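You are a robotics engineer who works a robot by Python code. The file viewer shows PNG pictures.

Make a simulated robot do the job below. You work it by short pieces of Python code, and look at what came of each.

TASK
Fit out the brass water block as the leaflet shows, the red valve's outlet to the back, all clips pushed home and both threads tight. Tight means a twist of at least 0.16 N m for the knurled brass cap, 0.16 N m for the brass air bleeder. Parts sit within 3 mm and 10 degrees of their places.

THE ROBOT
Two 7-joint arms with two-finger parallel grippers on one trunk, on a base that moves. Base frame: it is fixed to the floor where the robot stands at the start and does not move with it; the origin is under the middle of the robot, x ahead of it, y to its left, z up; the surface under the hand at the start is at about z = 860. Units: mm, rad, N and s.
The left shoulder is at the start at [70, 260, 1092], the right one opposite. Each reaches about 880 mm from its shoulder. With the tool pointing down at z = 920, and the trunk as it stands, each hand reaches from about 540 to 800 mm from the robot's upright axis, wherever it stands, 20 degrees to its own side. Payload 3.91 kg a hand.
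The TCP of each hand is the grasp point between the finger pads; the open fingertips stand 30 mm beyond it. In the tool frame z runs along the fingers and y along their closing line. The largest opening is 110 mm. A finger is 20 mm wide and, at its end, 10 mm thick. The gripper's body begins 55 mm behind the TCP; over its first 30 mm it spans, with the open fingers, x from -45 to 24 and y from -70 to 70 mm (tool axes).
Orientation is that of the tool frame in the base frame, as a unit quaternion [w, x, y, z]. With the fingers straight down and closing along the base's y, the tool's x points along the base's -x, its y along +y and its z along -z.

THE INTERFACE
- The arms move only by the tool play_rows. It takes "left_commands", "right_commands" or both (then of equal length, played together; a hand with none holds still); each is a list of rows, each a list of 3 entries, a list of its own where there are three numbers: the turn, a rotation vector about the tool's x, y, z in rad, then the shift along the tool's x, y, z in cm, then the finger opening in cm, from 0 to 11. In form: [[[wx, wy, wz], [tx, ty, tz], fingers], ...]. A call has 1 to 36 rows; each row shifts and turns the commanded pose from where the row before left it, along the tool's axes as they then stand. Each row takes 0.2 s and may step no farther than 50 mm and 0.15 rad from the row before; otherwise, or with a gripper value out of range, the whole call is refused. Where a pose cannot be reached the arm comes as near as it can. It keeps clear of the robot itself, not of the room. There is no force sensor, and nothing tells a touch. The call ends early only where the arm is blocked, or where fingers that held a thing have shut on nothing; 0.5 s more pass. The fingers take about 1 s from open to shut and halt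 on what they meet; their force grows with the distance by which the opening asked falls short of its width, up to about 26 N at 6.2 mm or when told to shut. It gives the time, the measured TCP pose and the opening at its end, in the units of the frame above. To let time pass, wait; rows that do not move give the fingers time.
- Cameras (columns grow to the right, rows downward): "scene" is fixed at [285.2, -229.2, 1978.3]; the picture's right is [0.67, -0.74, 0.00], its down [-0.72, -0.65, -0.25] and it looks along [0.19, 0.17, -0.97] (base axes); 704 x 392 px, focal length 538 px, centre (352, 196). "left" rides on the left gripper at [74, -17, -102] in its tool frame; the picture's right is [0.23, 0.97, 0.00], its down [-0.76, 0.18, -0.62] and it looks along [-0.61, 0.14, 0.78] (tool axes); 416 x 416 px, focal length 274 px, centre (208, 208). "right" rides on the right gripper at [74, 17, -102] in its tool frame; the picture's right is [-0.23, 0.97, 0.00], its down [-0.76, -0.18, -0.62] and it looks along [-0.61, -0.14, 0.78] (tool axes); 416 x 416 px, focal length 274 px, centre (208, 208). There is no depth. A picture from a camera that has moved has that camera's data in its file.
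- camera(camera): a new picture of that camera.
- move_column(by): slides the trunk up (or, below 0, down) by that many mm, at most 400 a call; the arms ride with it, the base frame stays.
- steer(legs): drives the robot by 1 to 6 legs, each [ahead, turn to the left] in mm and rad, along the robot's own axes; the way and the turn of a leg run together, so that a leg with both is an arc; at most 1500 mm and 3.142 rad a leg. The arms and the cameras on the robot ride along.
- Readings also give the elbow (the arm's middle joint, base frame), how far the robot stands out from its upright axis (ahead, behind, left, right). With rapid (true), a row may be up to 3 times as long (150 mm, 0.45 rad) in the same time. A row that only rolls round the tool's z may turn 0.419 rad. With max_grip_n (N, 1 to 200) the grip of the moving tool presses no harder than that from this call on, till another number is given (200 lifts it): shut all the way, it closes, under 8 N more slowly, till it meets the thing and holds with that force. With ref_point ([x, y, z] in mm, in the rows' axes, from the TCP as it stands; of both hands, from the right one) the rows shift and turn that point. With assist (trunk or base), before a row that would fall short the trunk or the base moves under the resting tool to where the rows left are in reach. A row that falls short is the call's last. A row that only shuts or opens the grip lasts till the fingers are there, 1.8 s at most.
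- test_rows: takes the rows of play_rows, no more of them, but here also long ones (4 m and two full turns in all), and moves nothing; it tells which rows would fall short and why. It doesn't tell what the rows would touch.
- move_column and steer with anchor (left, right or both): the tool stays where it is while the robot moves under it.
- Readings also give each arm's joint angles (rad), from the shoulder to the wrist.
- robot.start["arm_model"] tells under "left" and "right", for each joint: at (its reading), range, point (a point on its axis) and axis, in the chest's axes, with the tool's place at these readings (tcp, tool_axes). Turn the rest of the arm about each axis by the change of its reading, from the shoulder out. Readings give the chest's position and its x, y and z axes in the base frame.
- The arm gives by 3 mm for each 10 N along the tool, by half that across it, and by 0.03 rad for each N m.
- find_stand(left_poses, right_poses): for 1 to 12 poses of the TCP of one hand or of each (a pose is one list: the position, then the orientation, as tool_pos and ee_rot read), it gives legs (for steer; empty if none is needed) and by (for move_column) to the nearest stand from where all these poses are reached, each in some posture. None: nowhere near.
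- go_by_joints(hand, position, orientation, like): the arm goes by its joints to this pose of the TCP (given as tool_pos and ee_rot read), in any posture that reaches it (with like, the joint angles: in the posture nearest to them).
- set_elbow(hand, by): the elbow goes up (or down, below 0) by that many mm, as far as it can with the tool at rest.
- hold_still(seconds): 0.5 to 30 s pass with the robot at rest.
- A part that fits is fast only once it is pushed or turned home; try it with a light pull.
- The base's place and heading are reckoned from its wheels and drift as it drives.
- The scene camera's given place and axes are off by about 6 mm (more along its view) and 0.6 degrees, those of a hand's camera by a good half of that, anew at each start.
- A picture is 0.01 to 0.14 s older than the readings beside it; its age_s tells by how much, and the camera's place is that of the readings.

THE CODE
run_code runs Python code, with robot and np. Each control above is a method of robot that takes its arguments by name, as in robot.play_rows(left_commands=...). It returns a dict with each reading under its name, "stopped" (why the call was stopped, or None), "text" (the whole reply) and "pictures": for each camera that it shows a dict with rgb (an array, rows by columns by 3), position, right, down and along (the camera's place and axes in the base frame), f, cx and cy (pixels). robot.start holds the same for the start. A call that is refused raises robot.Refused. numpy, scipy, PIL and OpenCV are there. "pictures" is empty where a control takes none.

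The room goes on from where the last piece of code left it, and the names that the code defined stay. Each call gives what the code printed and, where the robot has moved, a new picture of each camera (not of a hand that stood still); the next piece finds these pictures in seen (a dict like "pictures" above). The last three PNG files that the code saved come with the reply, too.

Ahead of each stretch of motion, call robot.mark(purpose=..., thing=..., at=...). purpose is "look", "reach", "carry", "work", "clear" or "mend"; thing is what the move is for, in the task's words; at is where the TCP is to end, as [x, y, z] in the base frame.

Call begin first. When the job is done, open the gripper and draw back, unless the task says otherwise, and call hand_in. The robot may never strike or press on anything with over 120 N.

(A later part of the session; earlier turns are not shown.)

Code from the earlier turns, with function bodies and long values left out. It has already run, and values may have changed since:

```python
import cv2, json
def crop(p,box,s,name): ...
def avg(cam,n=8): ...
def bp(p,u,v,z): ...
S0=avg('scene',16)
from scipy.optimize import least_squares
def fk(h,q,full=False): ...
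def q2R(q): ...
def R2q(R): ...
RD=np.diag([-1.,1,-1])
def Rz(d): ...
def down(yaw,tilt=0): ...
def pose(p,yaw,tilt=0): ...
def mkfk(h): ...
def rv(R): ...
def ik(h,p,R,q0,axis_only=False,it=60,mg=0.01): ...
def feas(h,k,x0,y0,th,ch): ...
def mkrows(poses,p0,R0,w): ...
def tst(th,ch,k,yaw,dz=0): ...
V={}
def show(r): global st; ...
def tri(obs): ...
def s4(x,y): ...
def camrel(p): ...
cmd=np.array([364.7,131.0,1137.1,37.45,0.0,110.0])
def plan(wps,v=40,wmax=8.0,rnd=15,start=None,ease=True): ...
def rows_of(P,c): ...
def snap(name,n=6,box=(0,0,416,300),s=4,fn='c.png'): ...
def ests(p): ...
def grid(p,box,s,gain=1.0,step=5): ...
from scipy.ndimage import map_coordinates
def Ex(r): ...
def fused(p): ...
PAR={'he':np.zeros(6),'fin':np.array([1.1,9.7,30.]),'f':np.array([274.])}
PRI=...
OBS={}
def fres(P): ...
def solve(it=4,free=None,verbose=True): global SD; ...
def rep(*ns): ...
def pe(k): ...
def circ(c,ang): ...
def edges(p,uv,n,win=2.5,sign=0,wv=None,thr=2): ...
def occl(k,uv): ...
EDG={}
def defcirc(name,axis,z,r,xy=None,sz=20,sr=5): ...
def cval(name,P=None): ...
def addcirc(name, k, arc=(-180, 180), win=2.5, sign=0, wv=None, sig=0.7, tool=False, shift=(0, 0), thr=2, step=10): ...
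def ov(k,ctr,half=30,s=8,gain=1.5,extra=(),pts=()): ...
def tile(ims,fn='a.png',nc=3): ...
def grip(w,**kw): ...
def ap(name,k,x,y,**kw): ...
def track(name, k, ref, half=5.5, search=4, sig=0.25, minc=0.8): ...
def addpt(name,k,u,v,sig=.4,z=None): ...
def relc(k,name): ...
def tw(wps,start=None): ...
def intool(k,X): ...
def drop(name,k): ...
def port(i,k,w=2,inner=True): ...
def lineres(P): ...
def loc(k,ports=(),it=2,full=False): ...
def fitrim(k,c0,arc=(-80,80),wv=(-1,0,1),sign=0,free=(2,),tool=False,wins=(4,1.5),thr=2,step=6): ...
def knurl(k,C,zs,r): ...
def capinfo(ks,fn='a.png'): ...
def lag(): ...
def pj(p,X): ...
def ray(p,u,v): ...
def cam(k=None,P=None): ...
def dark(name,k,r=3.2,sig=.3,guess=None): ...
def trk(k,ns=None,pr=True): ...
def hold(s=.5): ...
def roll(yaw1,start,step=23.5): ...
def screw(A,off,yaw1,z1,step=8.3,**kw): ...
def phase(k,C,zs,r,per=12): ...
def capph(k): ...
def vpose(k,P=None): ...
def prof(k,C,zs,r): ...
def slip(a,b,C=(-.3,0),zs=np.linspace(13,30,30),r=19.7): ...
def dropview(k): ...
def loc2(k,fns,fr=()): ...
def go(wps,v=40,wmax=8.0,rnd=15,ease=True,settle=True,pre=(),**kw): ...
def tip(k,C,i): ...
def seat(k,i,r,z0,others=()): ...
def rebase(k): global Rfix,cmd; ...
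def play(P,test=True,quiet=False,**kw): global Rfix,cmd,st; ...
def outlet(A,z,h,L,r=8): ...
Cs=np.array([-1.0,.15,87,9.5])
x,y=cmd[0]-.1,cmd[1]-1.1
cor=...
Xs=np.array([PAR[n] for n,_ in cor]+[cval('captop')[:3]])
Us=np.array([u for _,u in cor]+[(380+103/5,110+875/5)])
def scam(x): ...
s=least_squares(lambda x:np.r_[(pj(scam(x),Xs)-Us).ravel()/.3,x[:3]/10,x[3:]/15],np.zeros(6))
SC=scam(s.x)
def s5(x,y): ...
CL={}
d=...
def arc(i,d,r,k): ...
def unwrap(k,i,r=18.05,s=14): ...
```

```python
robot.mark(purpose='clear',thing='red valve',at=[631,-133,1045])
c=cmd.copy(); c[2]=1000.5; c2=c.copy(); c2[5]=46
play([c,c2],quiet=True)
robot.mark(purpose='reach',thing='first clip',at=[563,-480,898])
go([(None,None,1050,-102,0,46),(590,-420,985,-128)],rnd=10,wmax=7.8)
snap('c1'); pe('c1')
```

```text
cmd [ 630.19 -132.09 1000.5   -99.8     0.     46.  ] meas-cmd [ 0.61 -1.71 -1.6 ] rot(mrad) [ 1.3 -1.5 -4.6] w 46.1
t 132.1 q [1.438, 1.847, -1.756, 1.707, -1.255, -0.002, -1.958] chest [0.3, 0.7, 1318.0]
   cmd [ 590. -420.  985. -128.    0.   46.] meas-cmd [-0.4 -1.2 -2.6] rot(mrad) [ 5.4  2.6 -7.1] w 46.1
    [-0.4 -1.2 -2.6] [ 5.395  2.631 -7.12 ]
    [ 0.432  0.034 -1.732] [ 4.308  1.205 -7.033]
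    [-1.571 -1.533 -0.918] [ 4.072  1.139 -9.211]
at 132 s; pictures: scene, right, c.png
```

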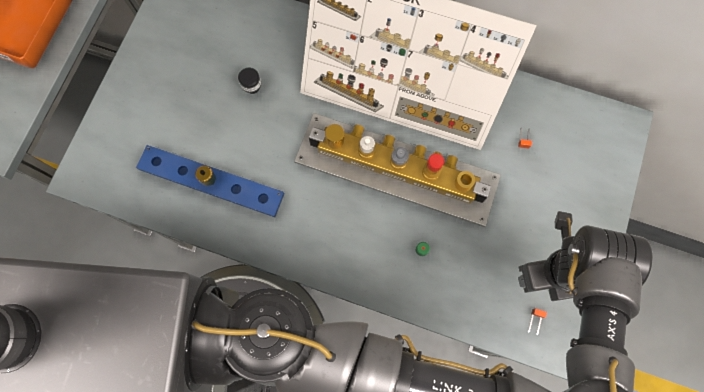

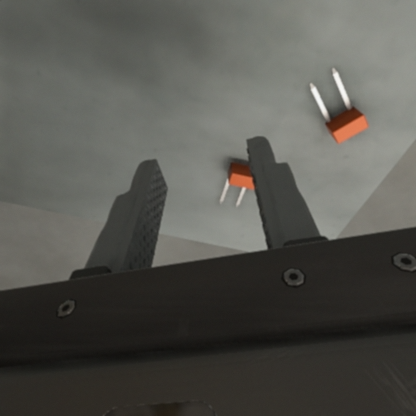

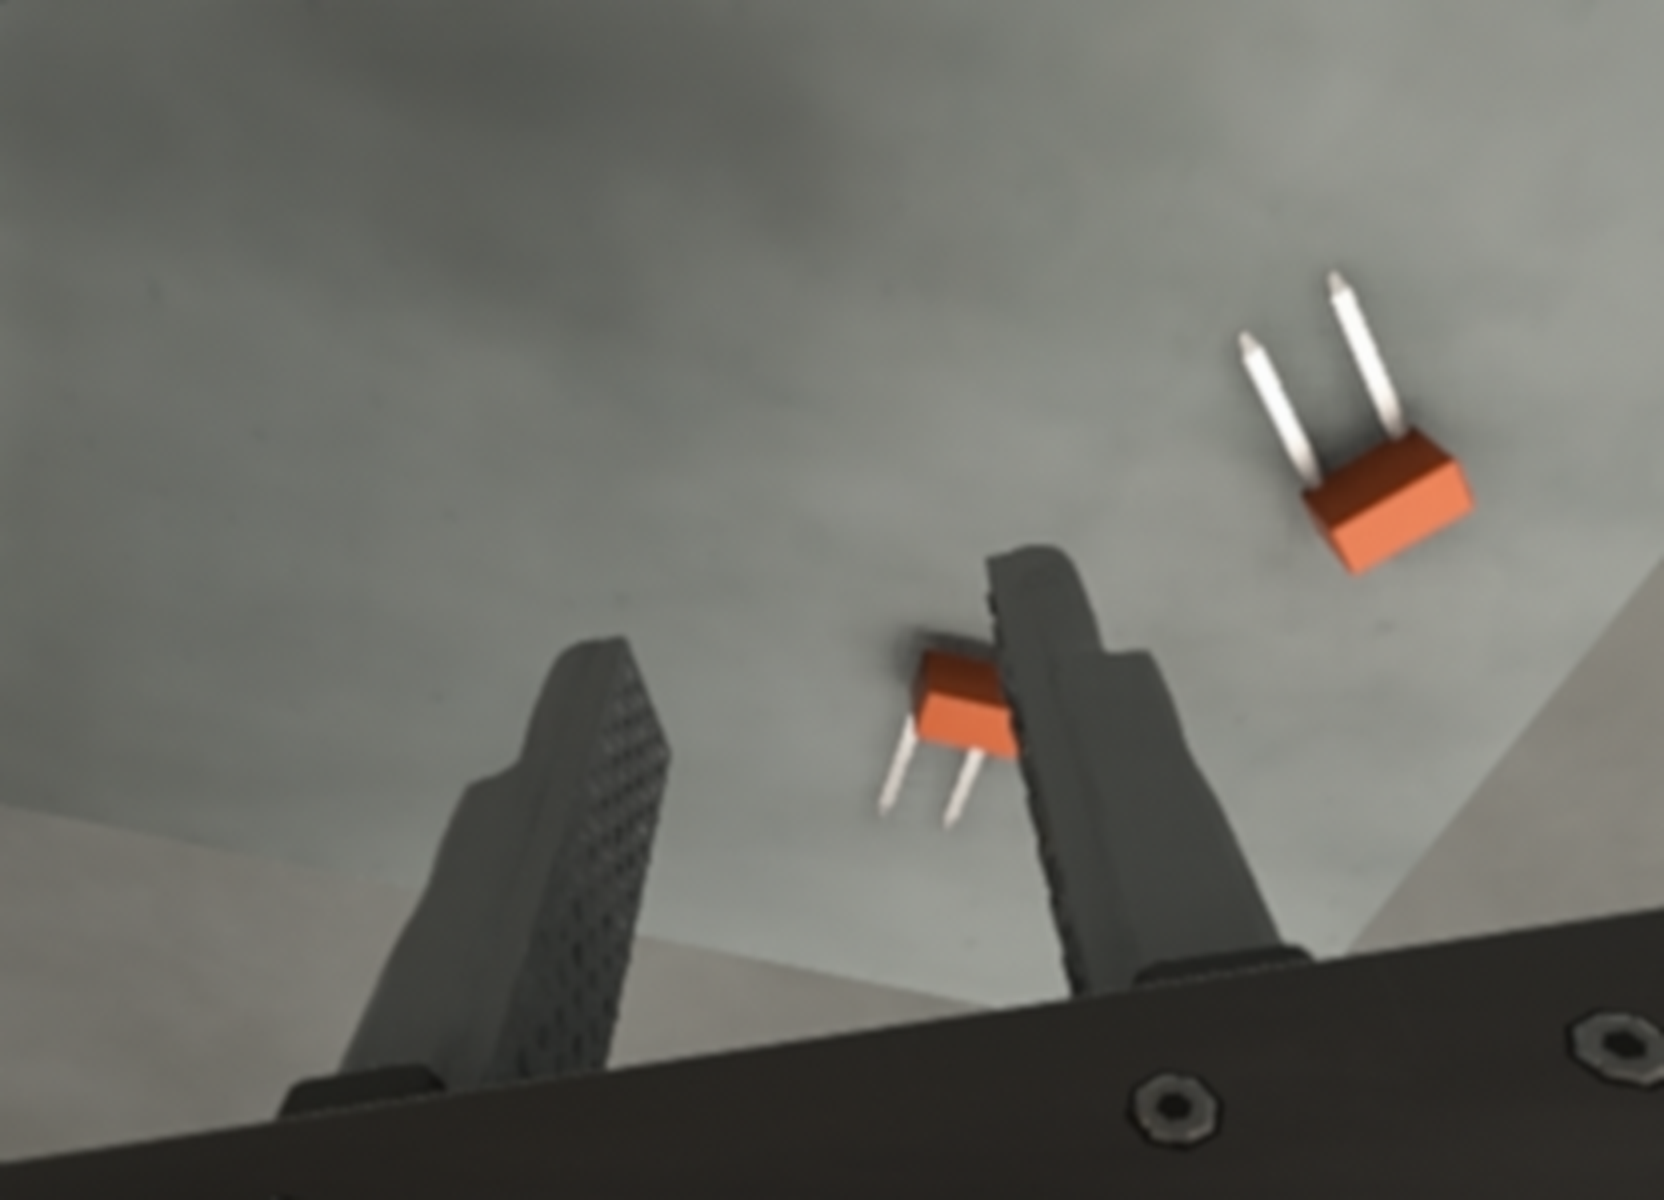

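```python
PAR['clipdim']=np.array([26,12,20,17,1.5,41.]); PRI['clipdim']=(PAR['clipdim'].copy(),np.array([3,3,4,2,1,5.]))  # W,D,H,S,leg height,tip
PAR['ztab']=np.array([861.]); PRI['ztab']=(PAR['ztab'].copy(),np.array([4.]))
def cpt(P,code):
    W,D,H,S,hl,L=P['clipdim']; s=1 if code[-1]=='l' else -1
    if code[0]=='T': return np.array([L,s*S/2,hl])
    if code[0]=='R': return np.array([D/2,s*S/2,hl])
    return np.array([D/2*(1 if code[1]=='f' else -1),s*W/2,H if code[0]=='t' else 0])
def cworld(P,n,X): x,y,h=P[f'clip{n}']; return np.asarray(X)@Rz(h).T+[x,y,P['ztab'][0]]
for n in CL: PAR[f'clip{n}']=np.r_[CL[n][0][:2],CL[n][1]]; PRI[f'clip{n}']=(PAR[f'clip{n}'].copy(),np.array([5,5,5.]))
def addclip(n,k,d,sc=4,sig=.5):
    U=np.array(list(d.values()))/sc; cs=list(d)
    if k=='S': OBS[(f'clip{n}',k)]=(['clipdim','ztab',f'clip{n}'],lambda P:(pj(SC,cworld(P,n,[cpt(P,c) for c in cs]))-U).ravel()/sig)
    else: vpose(k); OBS[(f'clip{n}',k)]=(['he','f',k,'clipdim','ztab',f'clip{n}'],lambda P:(pj(cam(k,P),cworld(P,n,[cpt(P,c) for c in cs]))-U).ravel()/sig)
addclip(2,'c1',{'bfl':(1301,493),'bfr':(1414,426),'tfl':(1329,527),'tfr':(1457,458),'trl':(1356,575),'trr':(1475,507),'Tl':(1243,331),'Tr':(1333,270)})
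addclip(3,'c1',{'brr':(925,651),'trr':(927,692),'tfr':(917,737),'Tr':(881,816),'Tl':(946,829)})
addclip(1,'S',{'Tl':s5(705,87),'Tr':s5(745,91),'tfl':s5(701,148),'tfr':s5(762,152)},1,.7)
addclip(2,'S',{'Tl':s5(898,841),'Tr':s5(930,817),'tfr':s5(1012,882),'trr':s5(1028,902),'trl':s5(976,938)},1,.7)
addclip(3,'S',{'Tr':s5(744,1116),'Tl':s5(785,1128),'tfl':s5(829,1041),'trl':s5(837,1015)},1,.7)
CF=['clipdim','ztab','clip1','clip2','clip3']
solve(4,free=CF+['c1']); rep(*CF,'c1')
def cwire(P=None):
    P=P or PAR; return [np.array([cpt(P,c) for c in s]) for s in(['tfl','tfr','trr','trl','tfl'],['bfl','bfr','brr','brl','bfl'],['Rl','Tl'],['Rr','Tr'])]
tile([ov('c1',cworld(PAR,n,[15,0,8]),45,8,1.1,extra=[cworld(PAR,n,w) for w in cwire()]) for n in(2,3)])
```

```text
worst [(('clip2', 'S'), 0.78), (('clip2', 'c1'), 0.69), (('clip3', 'c1'), 0.65), (('clip1', 'S'), 0.57), (('clip3', 'S'), 0.29)]
clipdim [23.48 11.55 18.6  17.3   0.5  42.28] +- [0.3  0.36 0.58 0.37 0.58 0.35]
ztab [861.09] +- [1.41]
clip1 [ 831.95 -239.81   33.73] +- [1.12 1.03 1.97]
clip2 [ 649.39 -513.88   74.72] +- [0.6  0.63 0.36]
clip3 [ 563.48 -482.21 -155.58] +- [0.47 0.54 0.54]
c1 [-0.12 -0.12  0.04  0.03  0.03 -0.08] +- [0.57 0.51 0.66 1.46 1.47 1.93]
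at 132 s; pictures: a.png
```

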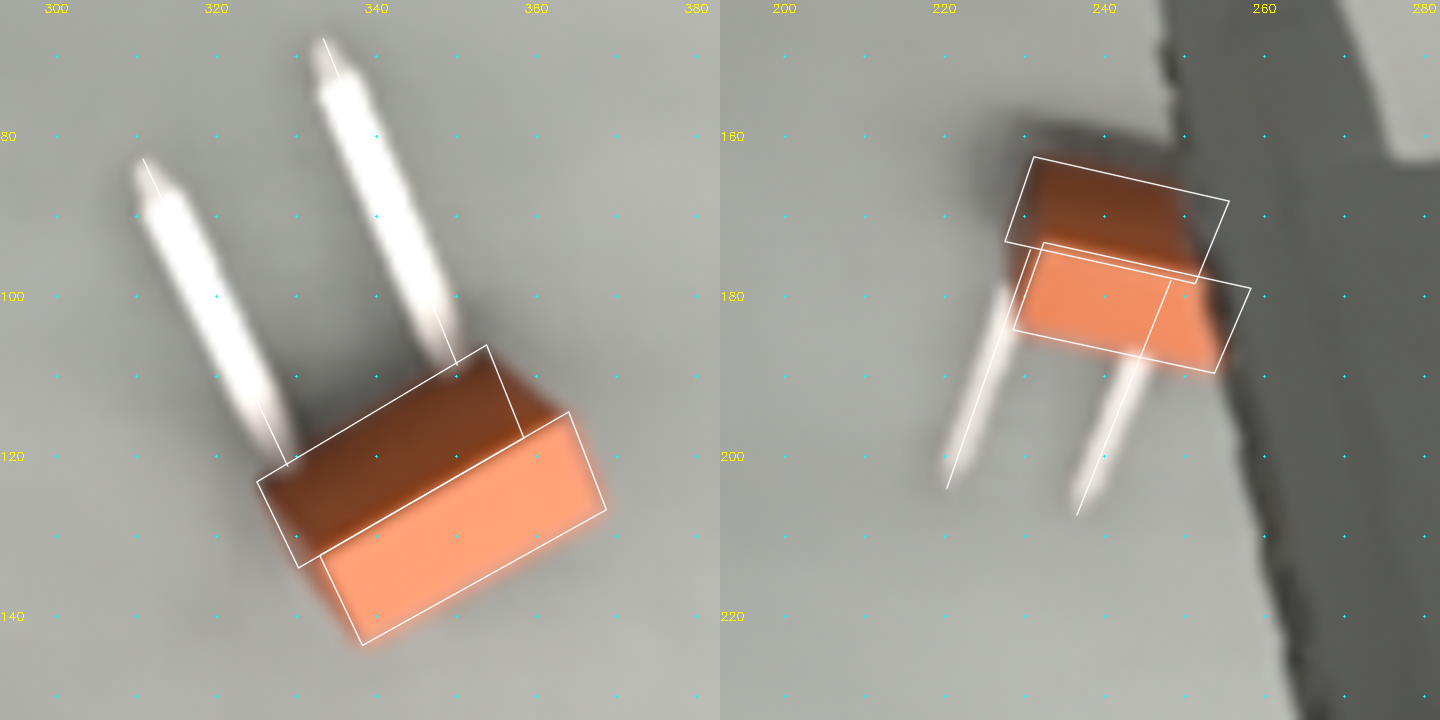

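```python
go([(566.8,-480.2,938,-155.2,0,44)],wmax=7.8,v=30)
snap('c2')
tile([ov('c2',cworld(PAR,3,[12,0,8]),45,10,1.2,extra=[cworld(PAR,3,w) for w in cwire()])])
```

```text
t 133.8 q [1.459, 1.895, -1.979, 1.576, -1.058, 0.037, -1.66] chest [0.1, 0.5, 1317.9]
   cmd [ 566.8 -480.2  938.  -155.2    0.    44. ] meas-cmd [-0.1 -0.5 -2.5] rot(mrad) [ 3.5  2.8 -7.4] w 46.1
at 134 s; pictures: scene, right, c.png, a.png
```

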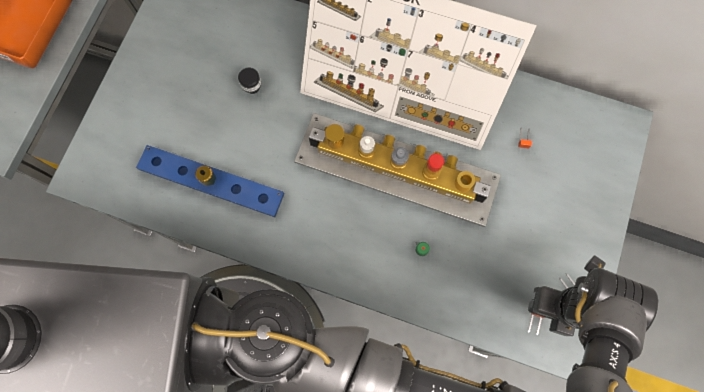

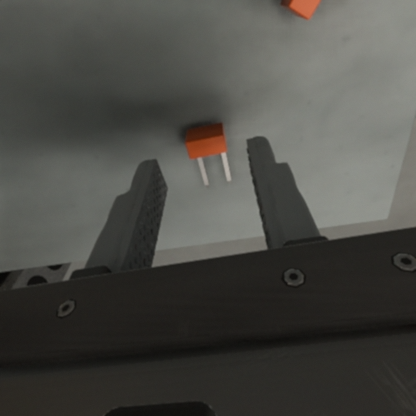

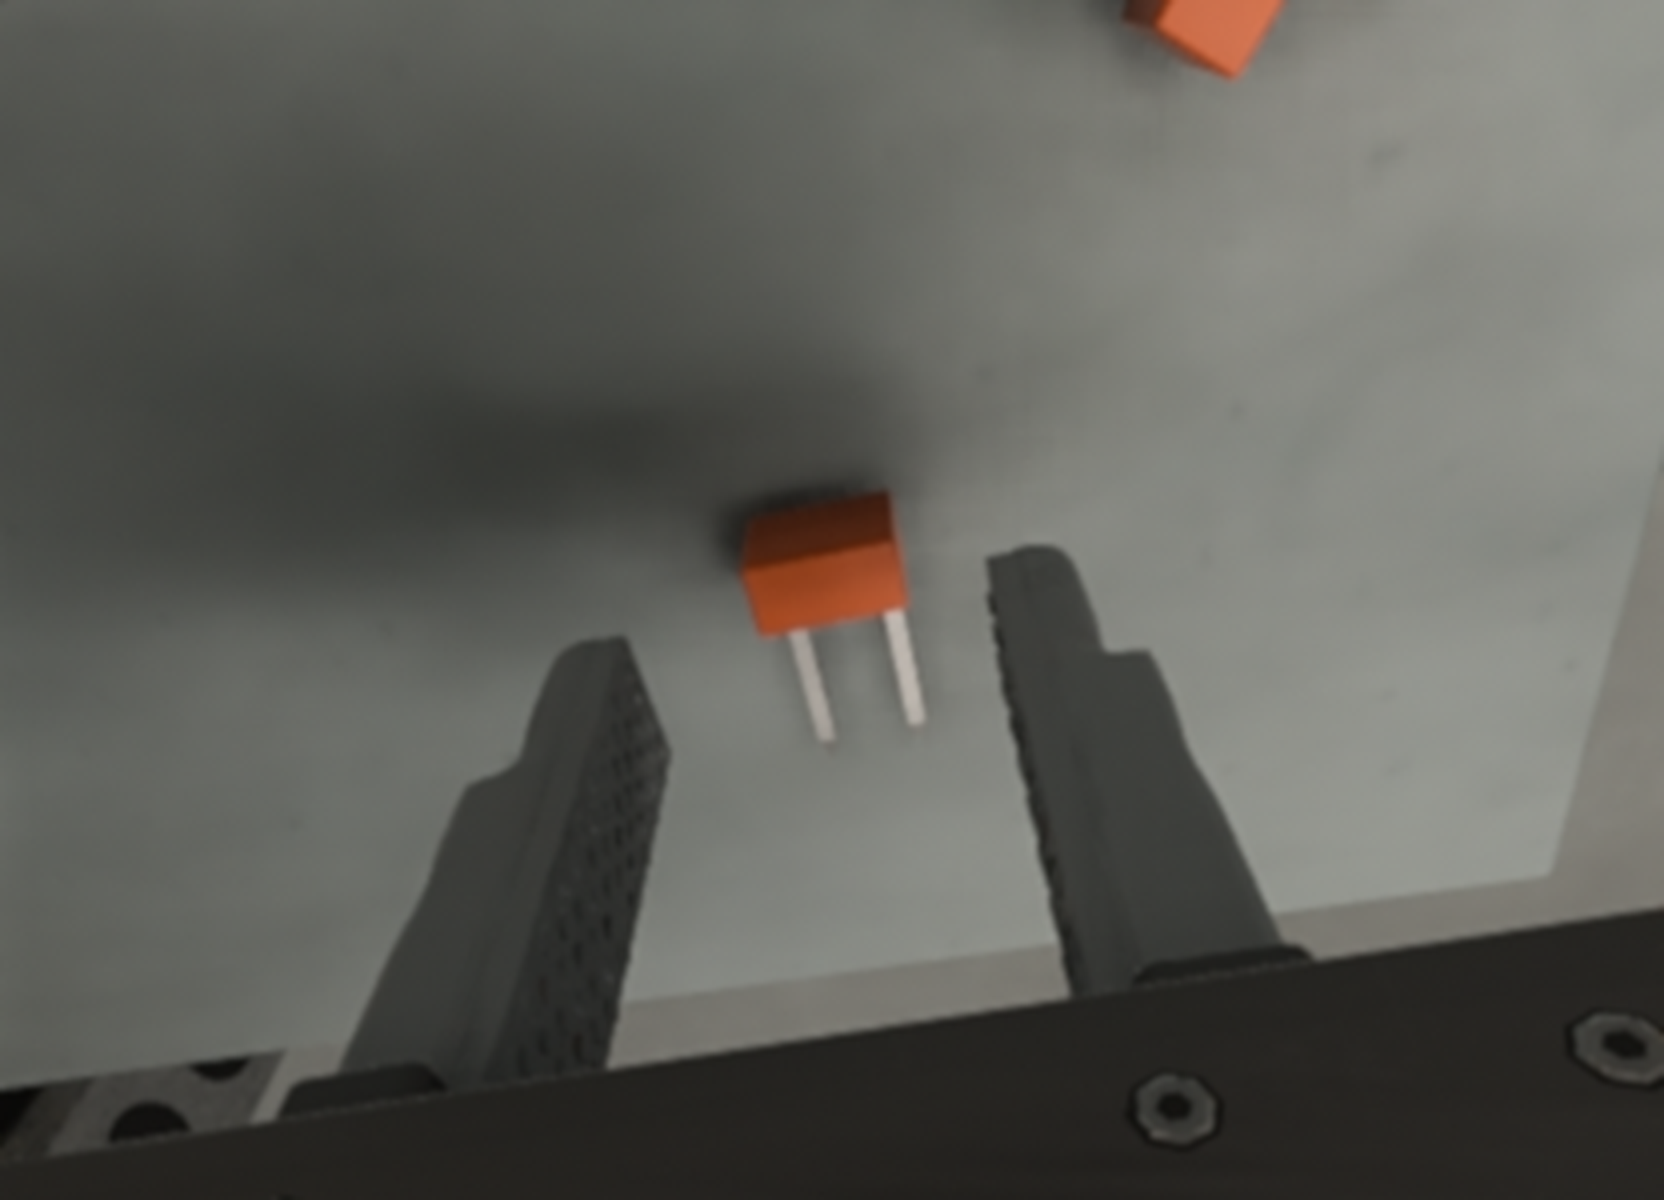

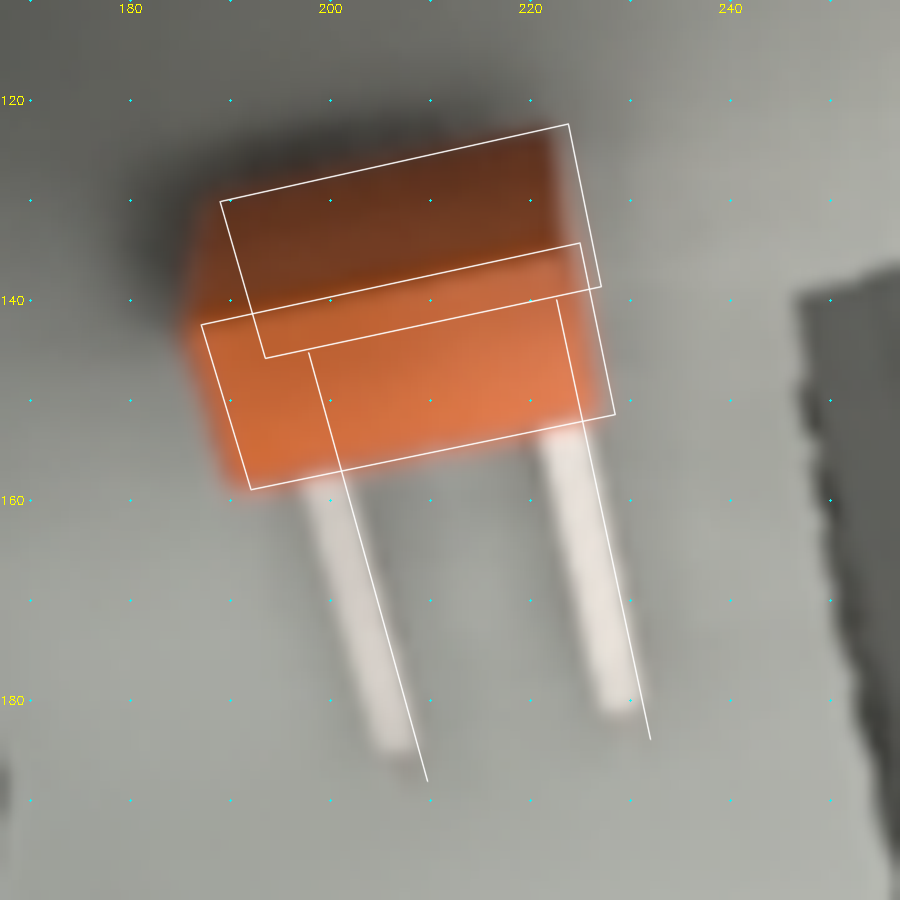

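```python
PAR['legdim']=np.array([2.7,38,3.]); PRI['legdim']=(PAR['legdim'].copy(),np.array([.5,3,1.])); CF.append('legdim')
PRI['clipdim'][0][4]=1.35; PRI['clipdim'][1][4]=.3
def csegs(P):
    W,D,H,S,hl,L=P['clipdim']; ht,Ls,lw=P['legdim']; p=lambda c:cpt(P,c); o={}
    o['tf']=(p('tfl'),p('tfr'),[1,0,0]); o['tr']=(p('trl'),p('trr'),[-1,0,0]); o['tl']=(p('tfl'),p('trl'),[0,1,0]); o['tR']=(p('tfr'),p('trr'),[0,-1,0]); o['br']=(p('brl'),p('brr'),[-1,0,0]); o['bf']=(p('bfl'),p('bfr'),[1,0,0])
    for s,nm in((1,'L'),(-1,'R')):
        for e in(1,-1): o[f'leg{nm}{e}']=(np.array([20,s*S/2+e*lw/2,ht]),np.array([Ls-1,s*S/2+e*lw/2,ht]),[0,e,0])
        o['end'+nm]=(np.array([Ls,s*S/2-.7,ht]),np.array([Ls,s*S/2+.7,ht]),[1,0,0])
    return o
def ctool(P,n,X):
    v=P[n]; return np.asarray(X)@(Ex(np.radians(v[3:]))@RD).T+v[:3]
LEG=['legL1','legL-1','legR1','legR-1','endL','endR']
def clipedges(n,k,names,win=2.,sig=.6,inner=('tr',)):
    tool=isinstance(n,str); kk=None if tool else k; tf=(lambda P,X:ctool(P,n,X)) if tool else (lambda P,X:cworld(P,n,X)); c=cam(kk); sg=csegs(PAR); rec=[]
    for nm in names:
        a,b,o=sg[nm]; t=np.linspace(.12,.88,2 if nm.startswith('end') else (4 if nm in('tl','tR') else 7))[:,None]; X=a+(b-a)*t; uv=pj(c,tf(PAR,X)); tg=pj(c,tf(PAR,b))-pj(c,tf(PAR,a)); nn=np.array([tg[1],-tg[0]]); nn/=np.linalg.norm(nn)
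        nn*=np.sign(nn@(pj(c,tf(PAR,X[0]+o))-uv[0])); N=np.tile(nn,(len(t),1))
        wv=(0,-.5,-.5) if nm[:3] in('leg','end') else ((-1,0,0) if nm in inner else (-1,1.4,-.4))
        e,ok=edges(V[k],uv,N,win,0,wv,3); ok&=~occl(k,e)
        if ok.any(): rec.append((nm,t[ok],e[ok],N[ok]))
    E=np.vstack([r[2] for r in rec]); N=np.vstack([r[3] for r in rec]); EDG[(f'ce{n}',k)]=(E,tool)
    def f(P):
        sg=csegs(P); X=np.vstack([sg[r[0]][0]+(sg[r[0]][1]-sg[r[0]][0])*r[1] for r in rec]); return ((pj(cam(kk,P),tf(P,X))-E)*N).sum(1)/sig
    OBS[(f'ce{n}',k)]=(['he','f','clipdim','legdim']+([n] if tool else [k,'ztab',f'clip{n}']),f)
addclip(3,'c2',{'brl':(888,492),'trr':(740,573),'tfr':(759,638),'tfl':(908,608)},sig=1); addclip(2,'c2',{'trl':(1235,80),'tfl':(1153,32),'bfl':(1121,18)})
for n,a,b in[('sp1',(1385,627),(1387,154)),('sp2',(1241,720),(1238,409))]:
    ap(n,'c1',*a,sig=.6); ap(n,'c2',*b,sig=.6); OBS['z'+n]=([n,'ztab'],(lambda n:lambda P:(P[n][2:]-P['ztab'])/.1)(n)); CF.append(n)
solve(6,free=CF+['c1','c2'])
for w in(2,1.5):
    clipedges(3,'c2',['tf','tr','tl','tR','br']+LEG,w); clipedges(3,'c1',['tf','tr','br']+LEG[:4],w); clipedges(2,'c1',['tf','tr','tR','bf']+LEG[:4],w,inner=('tf',))
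    solve(3,free=CF+['c1','c2'])
rep(*CF,'c1','c2')
def yawof(k): R=vpose(k)[1]; return np.degrees(np.arctan2(-R[1,0],-R[0,0]))
print(intool('c2',cworld(PAR,3,[0,0,0])),yawof('c2'),vpose('c2')[0]-cmd[:3])
tile([ov(k,cworld(PAR,n,[15,0,8]),42,6,1.1,extra=[cworld(PAR,n,w) for w in cwire()]) for n,k in[(2,'c1'),(3,'c1'),(3,'c2')]])
```

```text
worst [(('clip2', 'c2'), 1.13), (('clip2', 'c1'), 0.77), (('clip2', 'S'), 0.77), (('clip3', 'c1'), 0.74), (('clip1', 'S'), 0.58)]
worst [(('clip2', 'c2'), 1.13), (('clip2', 'c1'), 1.09), (('clip3', 'c1'), 0.94), (('clip2', 'S'), 0.76), (('clip1', 'S'), 0.54)]
worst [(('clip2', 'c2'), 1.11), (('clip2', 'c1'), 1.1), (('clip3', 'c1'), 0.94), (('clip2', 'S'), 0.76), (('clip1', 'S'), 0.54)]
clipdim [23.86 11.56 19.47 16.99  1.31 42.35] +- [0.19 0.14 0.27 0.13 0.26 0.3 ]
ztab [861.35] +- [1.06]
clip1 [ 831.37 -239.83   33.72] +- [1.05 1.02 1.95]
clip2 [ 648.96 -513.48   75.02] +- [0.45 0.5  0.26]
clip3 [ 563.63 -481.85 -156.23] +- [0.41 0.41 0.24]
legdim [ 2.23 38.15  3.38] +- [0.38 0.42 0.1 ]
sp1 [ 632.07 -545.29  861.35] +- [0.48 0.71 1.07]
sp2 [ 596.61 -539.91  861.35] +- [0.48 0.7  1.07]
c1 [-0.36  0.    0.33  0.16  0.21 -0.08] +- [0.45 0.48 0.53 1.44 1.42 1.65]
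c2 [ 0.1  -0.53 -0.23 -0.35  0.12 -0.22] +- [0.43 0.38 0.53 1.46 1.46 1.69]
[-2.461  0.269 74.882] -155.56368769066927 [-0.883 -0.637 -1.764]
at 134 s; pictures: a.png
```

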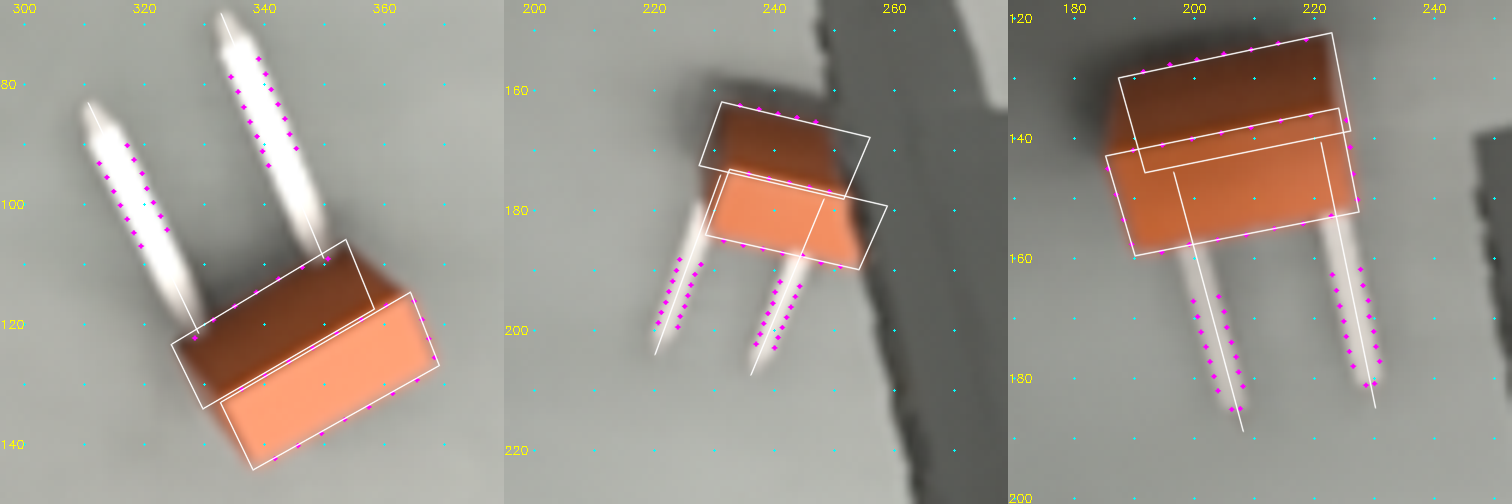

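```python
go([(567.5,-480.2,896.8,-155.8,0,36)],v=20)
snap('c3')
def cliploc(n,k,free=True):
    vpose(k)
    for w in(5,2.5,1.5):
        clipedges(n,k,['tf','tr','tl','tR','br']+(LEG if w<4 else []),w); solve(3,free=[k,f'clip{n}'] if w>2 or not free else CF+[q for q in V if q[0]=='c' and q in PAR],verbose=False)
    print('clip in tool',intool(k,cworld(PAR,n,[0,0,0])),'yaw hand',yawof(k),'clip',PAR[f'clip{n}'],'act-cmd',vpose(k)[0]-V[k]['cmd'][:3],'ztab',PAR['ztab'])
    tile([ov(k,cworld(PAR,n,[15,0,8]),50,8,1.3,extra=[cworld(PAR,n,w) for w in cwire()])])
cliploc(3,'c3'); rep('clipdim','legdim','ztab','c3')
```

```text
t 135.1 q [1.457, 1.82, -2.164, 1.515, -0.871, 0.068, -1.625] chest [0.0, 0.5, 1317.8]
   cmd [ 567.5 -480.2  896.8 -155.8    0.    36. ] meas-cmd [-0.3 -0.2 -2.4] rot(mrad) [ 3.5  2.8 -3.3] w 35.6
clip in tool [-2.759  0.022 33.992] yaw hand -155.98379854769732 clip [ 563.708 -481.9   -156.16 ] act-cmd [-1.184 -0.675 -2.023] ztab [860.788]
clipdim [23.8  11.68 19.47 17.03  1.31 42.42] +- [0.17 0.13 0.24 0.12 0.26 0.29]
legdim [ 2.25 38.27  3.3 ] +- [0.36 0.38 0.08]
ztab [860.79] +- [0.9]
c3 [-0.51 -0.16  0.35  0.   -0.06 -0.11] +- [0.44 0.33 0.53 1.48 1.47 1.9 ]
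at 135 s; pictures: scene, right, c.png, a.png
```

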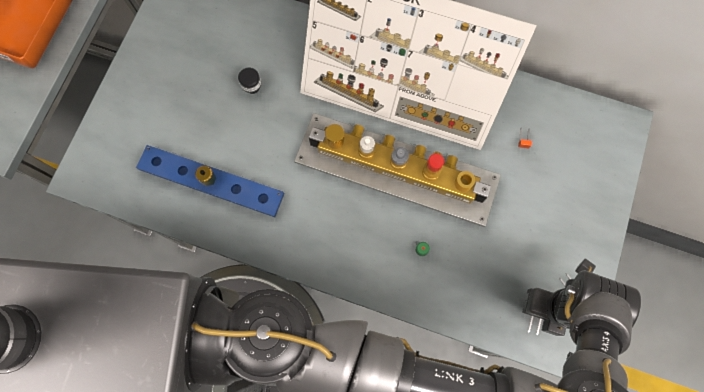

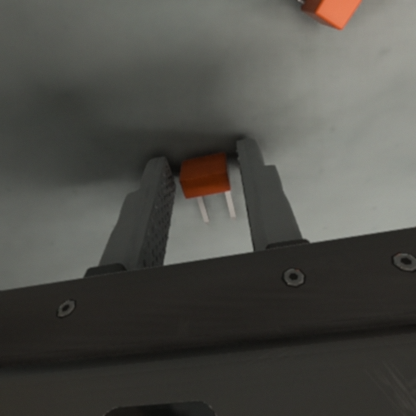

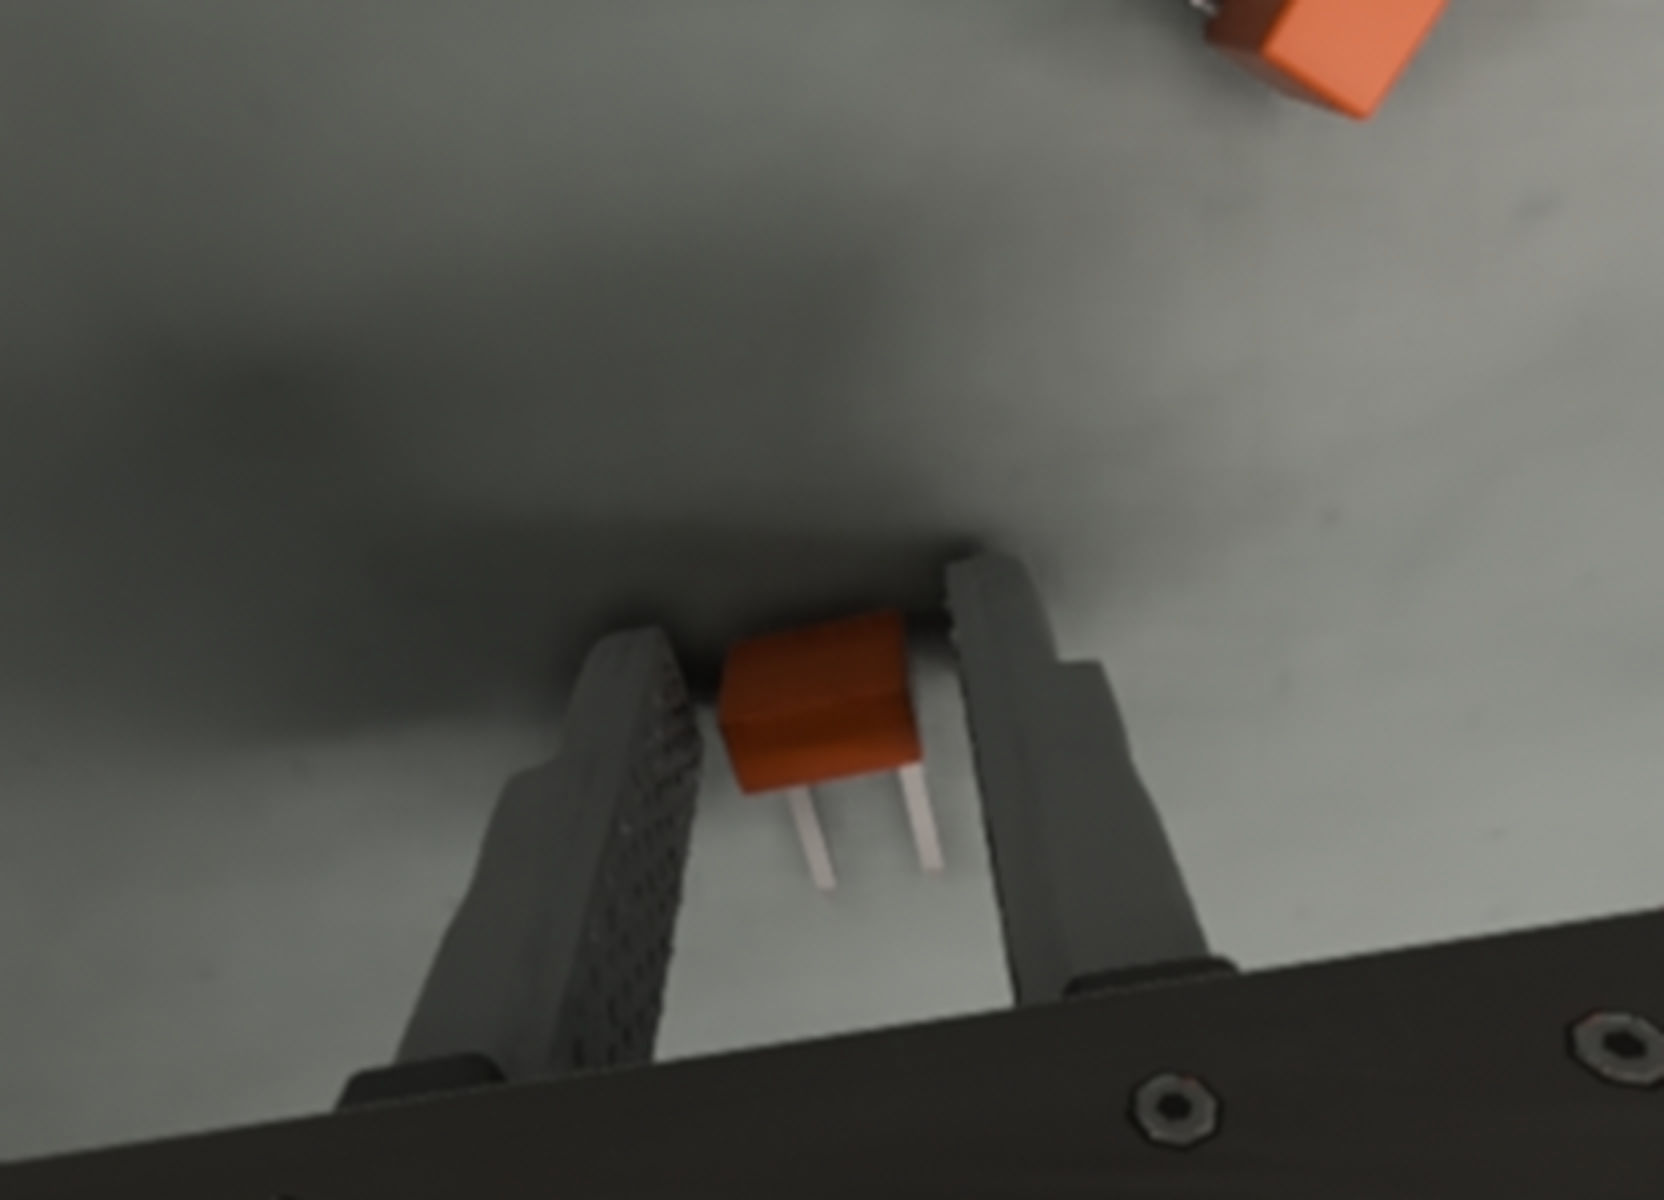

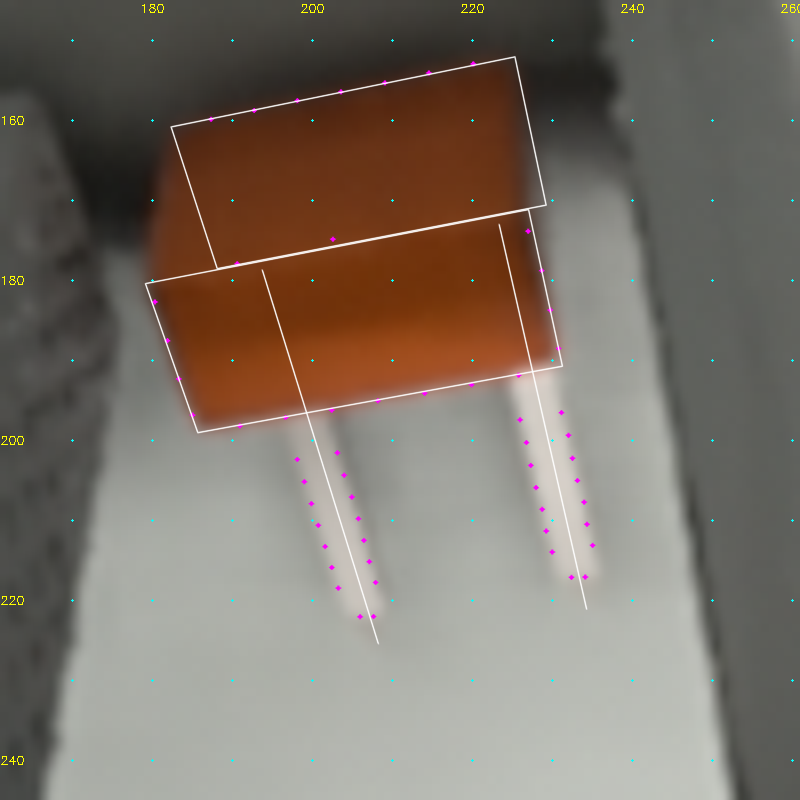

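```python
addclip(2,'c3',{'trl':(1368,122),'tfl':(1262,56),'bfl':(1205,42)}); ap('sp1','c3',1537,208,sig=.7); ap('sp2','c3',1329,517,sig=.6)
solve(3,free=CF+['c1','c2','c3']); print(intool('c3',cworld(PAR,3,[0,0,0])))
grip(0); snap('c4',fn=None)
assert 20<st['right_width']<26
UB=Rz(22.6)[:2,0]; UL=Rz(22.6)[:2,1]
robot.mark(purpose='carry',thing='first clip',at=[*(PAR['P4']-27*UB),961])
xy=PAR['P4']-72*UB
go([(None,None,945,-158),(560,-330,1005,-270),(*xy,995,-337.2)],rnd=10,wmax=7.8)
snap('k1'); pe('k1')
def held(name,k,k0,n):
    t,R=vpose(k0); X=intool(k0,cworld(PAR,n,[0,0,0])); Rr=R.T@Rz(PAR[f'clip{n}'][2])@RD.T
    PAR[name]=np.r_[X,np.degrees(rv(Rr))]; PRI[name]=(np.r_[X[0],0,X[2],0,PAR[name][4],0],np.array([.6,.6,.4,.3,.4,.7]))
    for w in(2.5,1.5):
        clipedges(name,k,['tf','tr','br']+LEG,w); solve(3,free=[name],verbose=False)
    print(name,PRI[name][0].round(2),'->',PAR[name].round(2))
held('h3','c4','c3',3)
def hw(k,name): t,R=vpose(k); return [t+ctool(PAR,name,w)@R.T for w in cwire()]
tile([ov(k,(210,185),50,8,1.3,extra=hw(k,'h3')) for k in('c4','k1')])
```

```text
worst [(('clip2', 'c3'), 1.14), (('clip2', 'c2'), 1.11), (('clip2', 'c1'), 1.08), (('clip3', 'c1'), 0.95), (('clip2', 'S'), 0.79)]
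[-2.862  0.05  34.143]
   cmd [ 567.5 -480.2  896.8 -155.8    0.     0. ] meas-cmd [-0.7  0.3 -2.7] rot(mrad) [ 3.5  2.8 -3.3] w 22.9
t 141.5 q [1.449, 1.361, -1.665, 2.152, -1.403, -0.134, 2.615] chest [1.7, -0.2, 1318.2]
   cmd [ 564.495 -160.878  995.    -337.2      0.       0.   ] meas-cmd [ 2.105 -0.022 -1.4  ] rot(mrad) [ 1.2  4.3 -7.5] w 22.9
    [ 2.105 -0.022 -1.4  ] [ 1.17   4.316 -7.459]
    [ 2.489  1.848 -0.589] [ 0.484  2.612 -5.338]
    [ 0.374  0.296 -0.42 ] [ 3.088  3.31  -6.219]
h3 [-2.86  0.   34.14  0.    0.07  0.  ] -> [-3.21 -0.1  33.93  0.    0.05 -0.02]
at 142 s; pictures: scene, right, c.png, a.png
```

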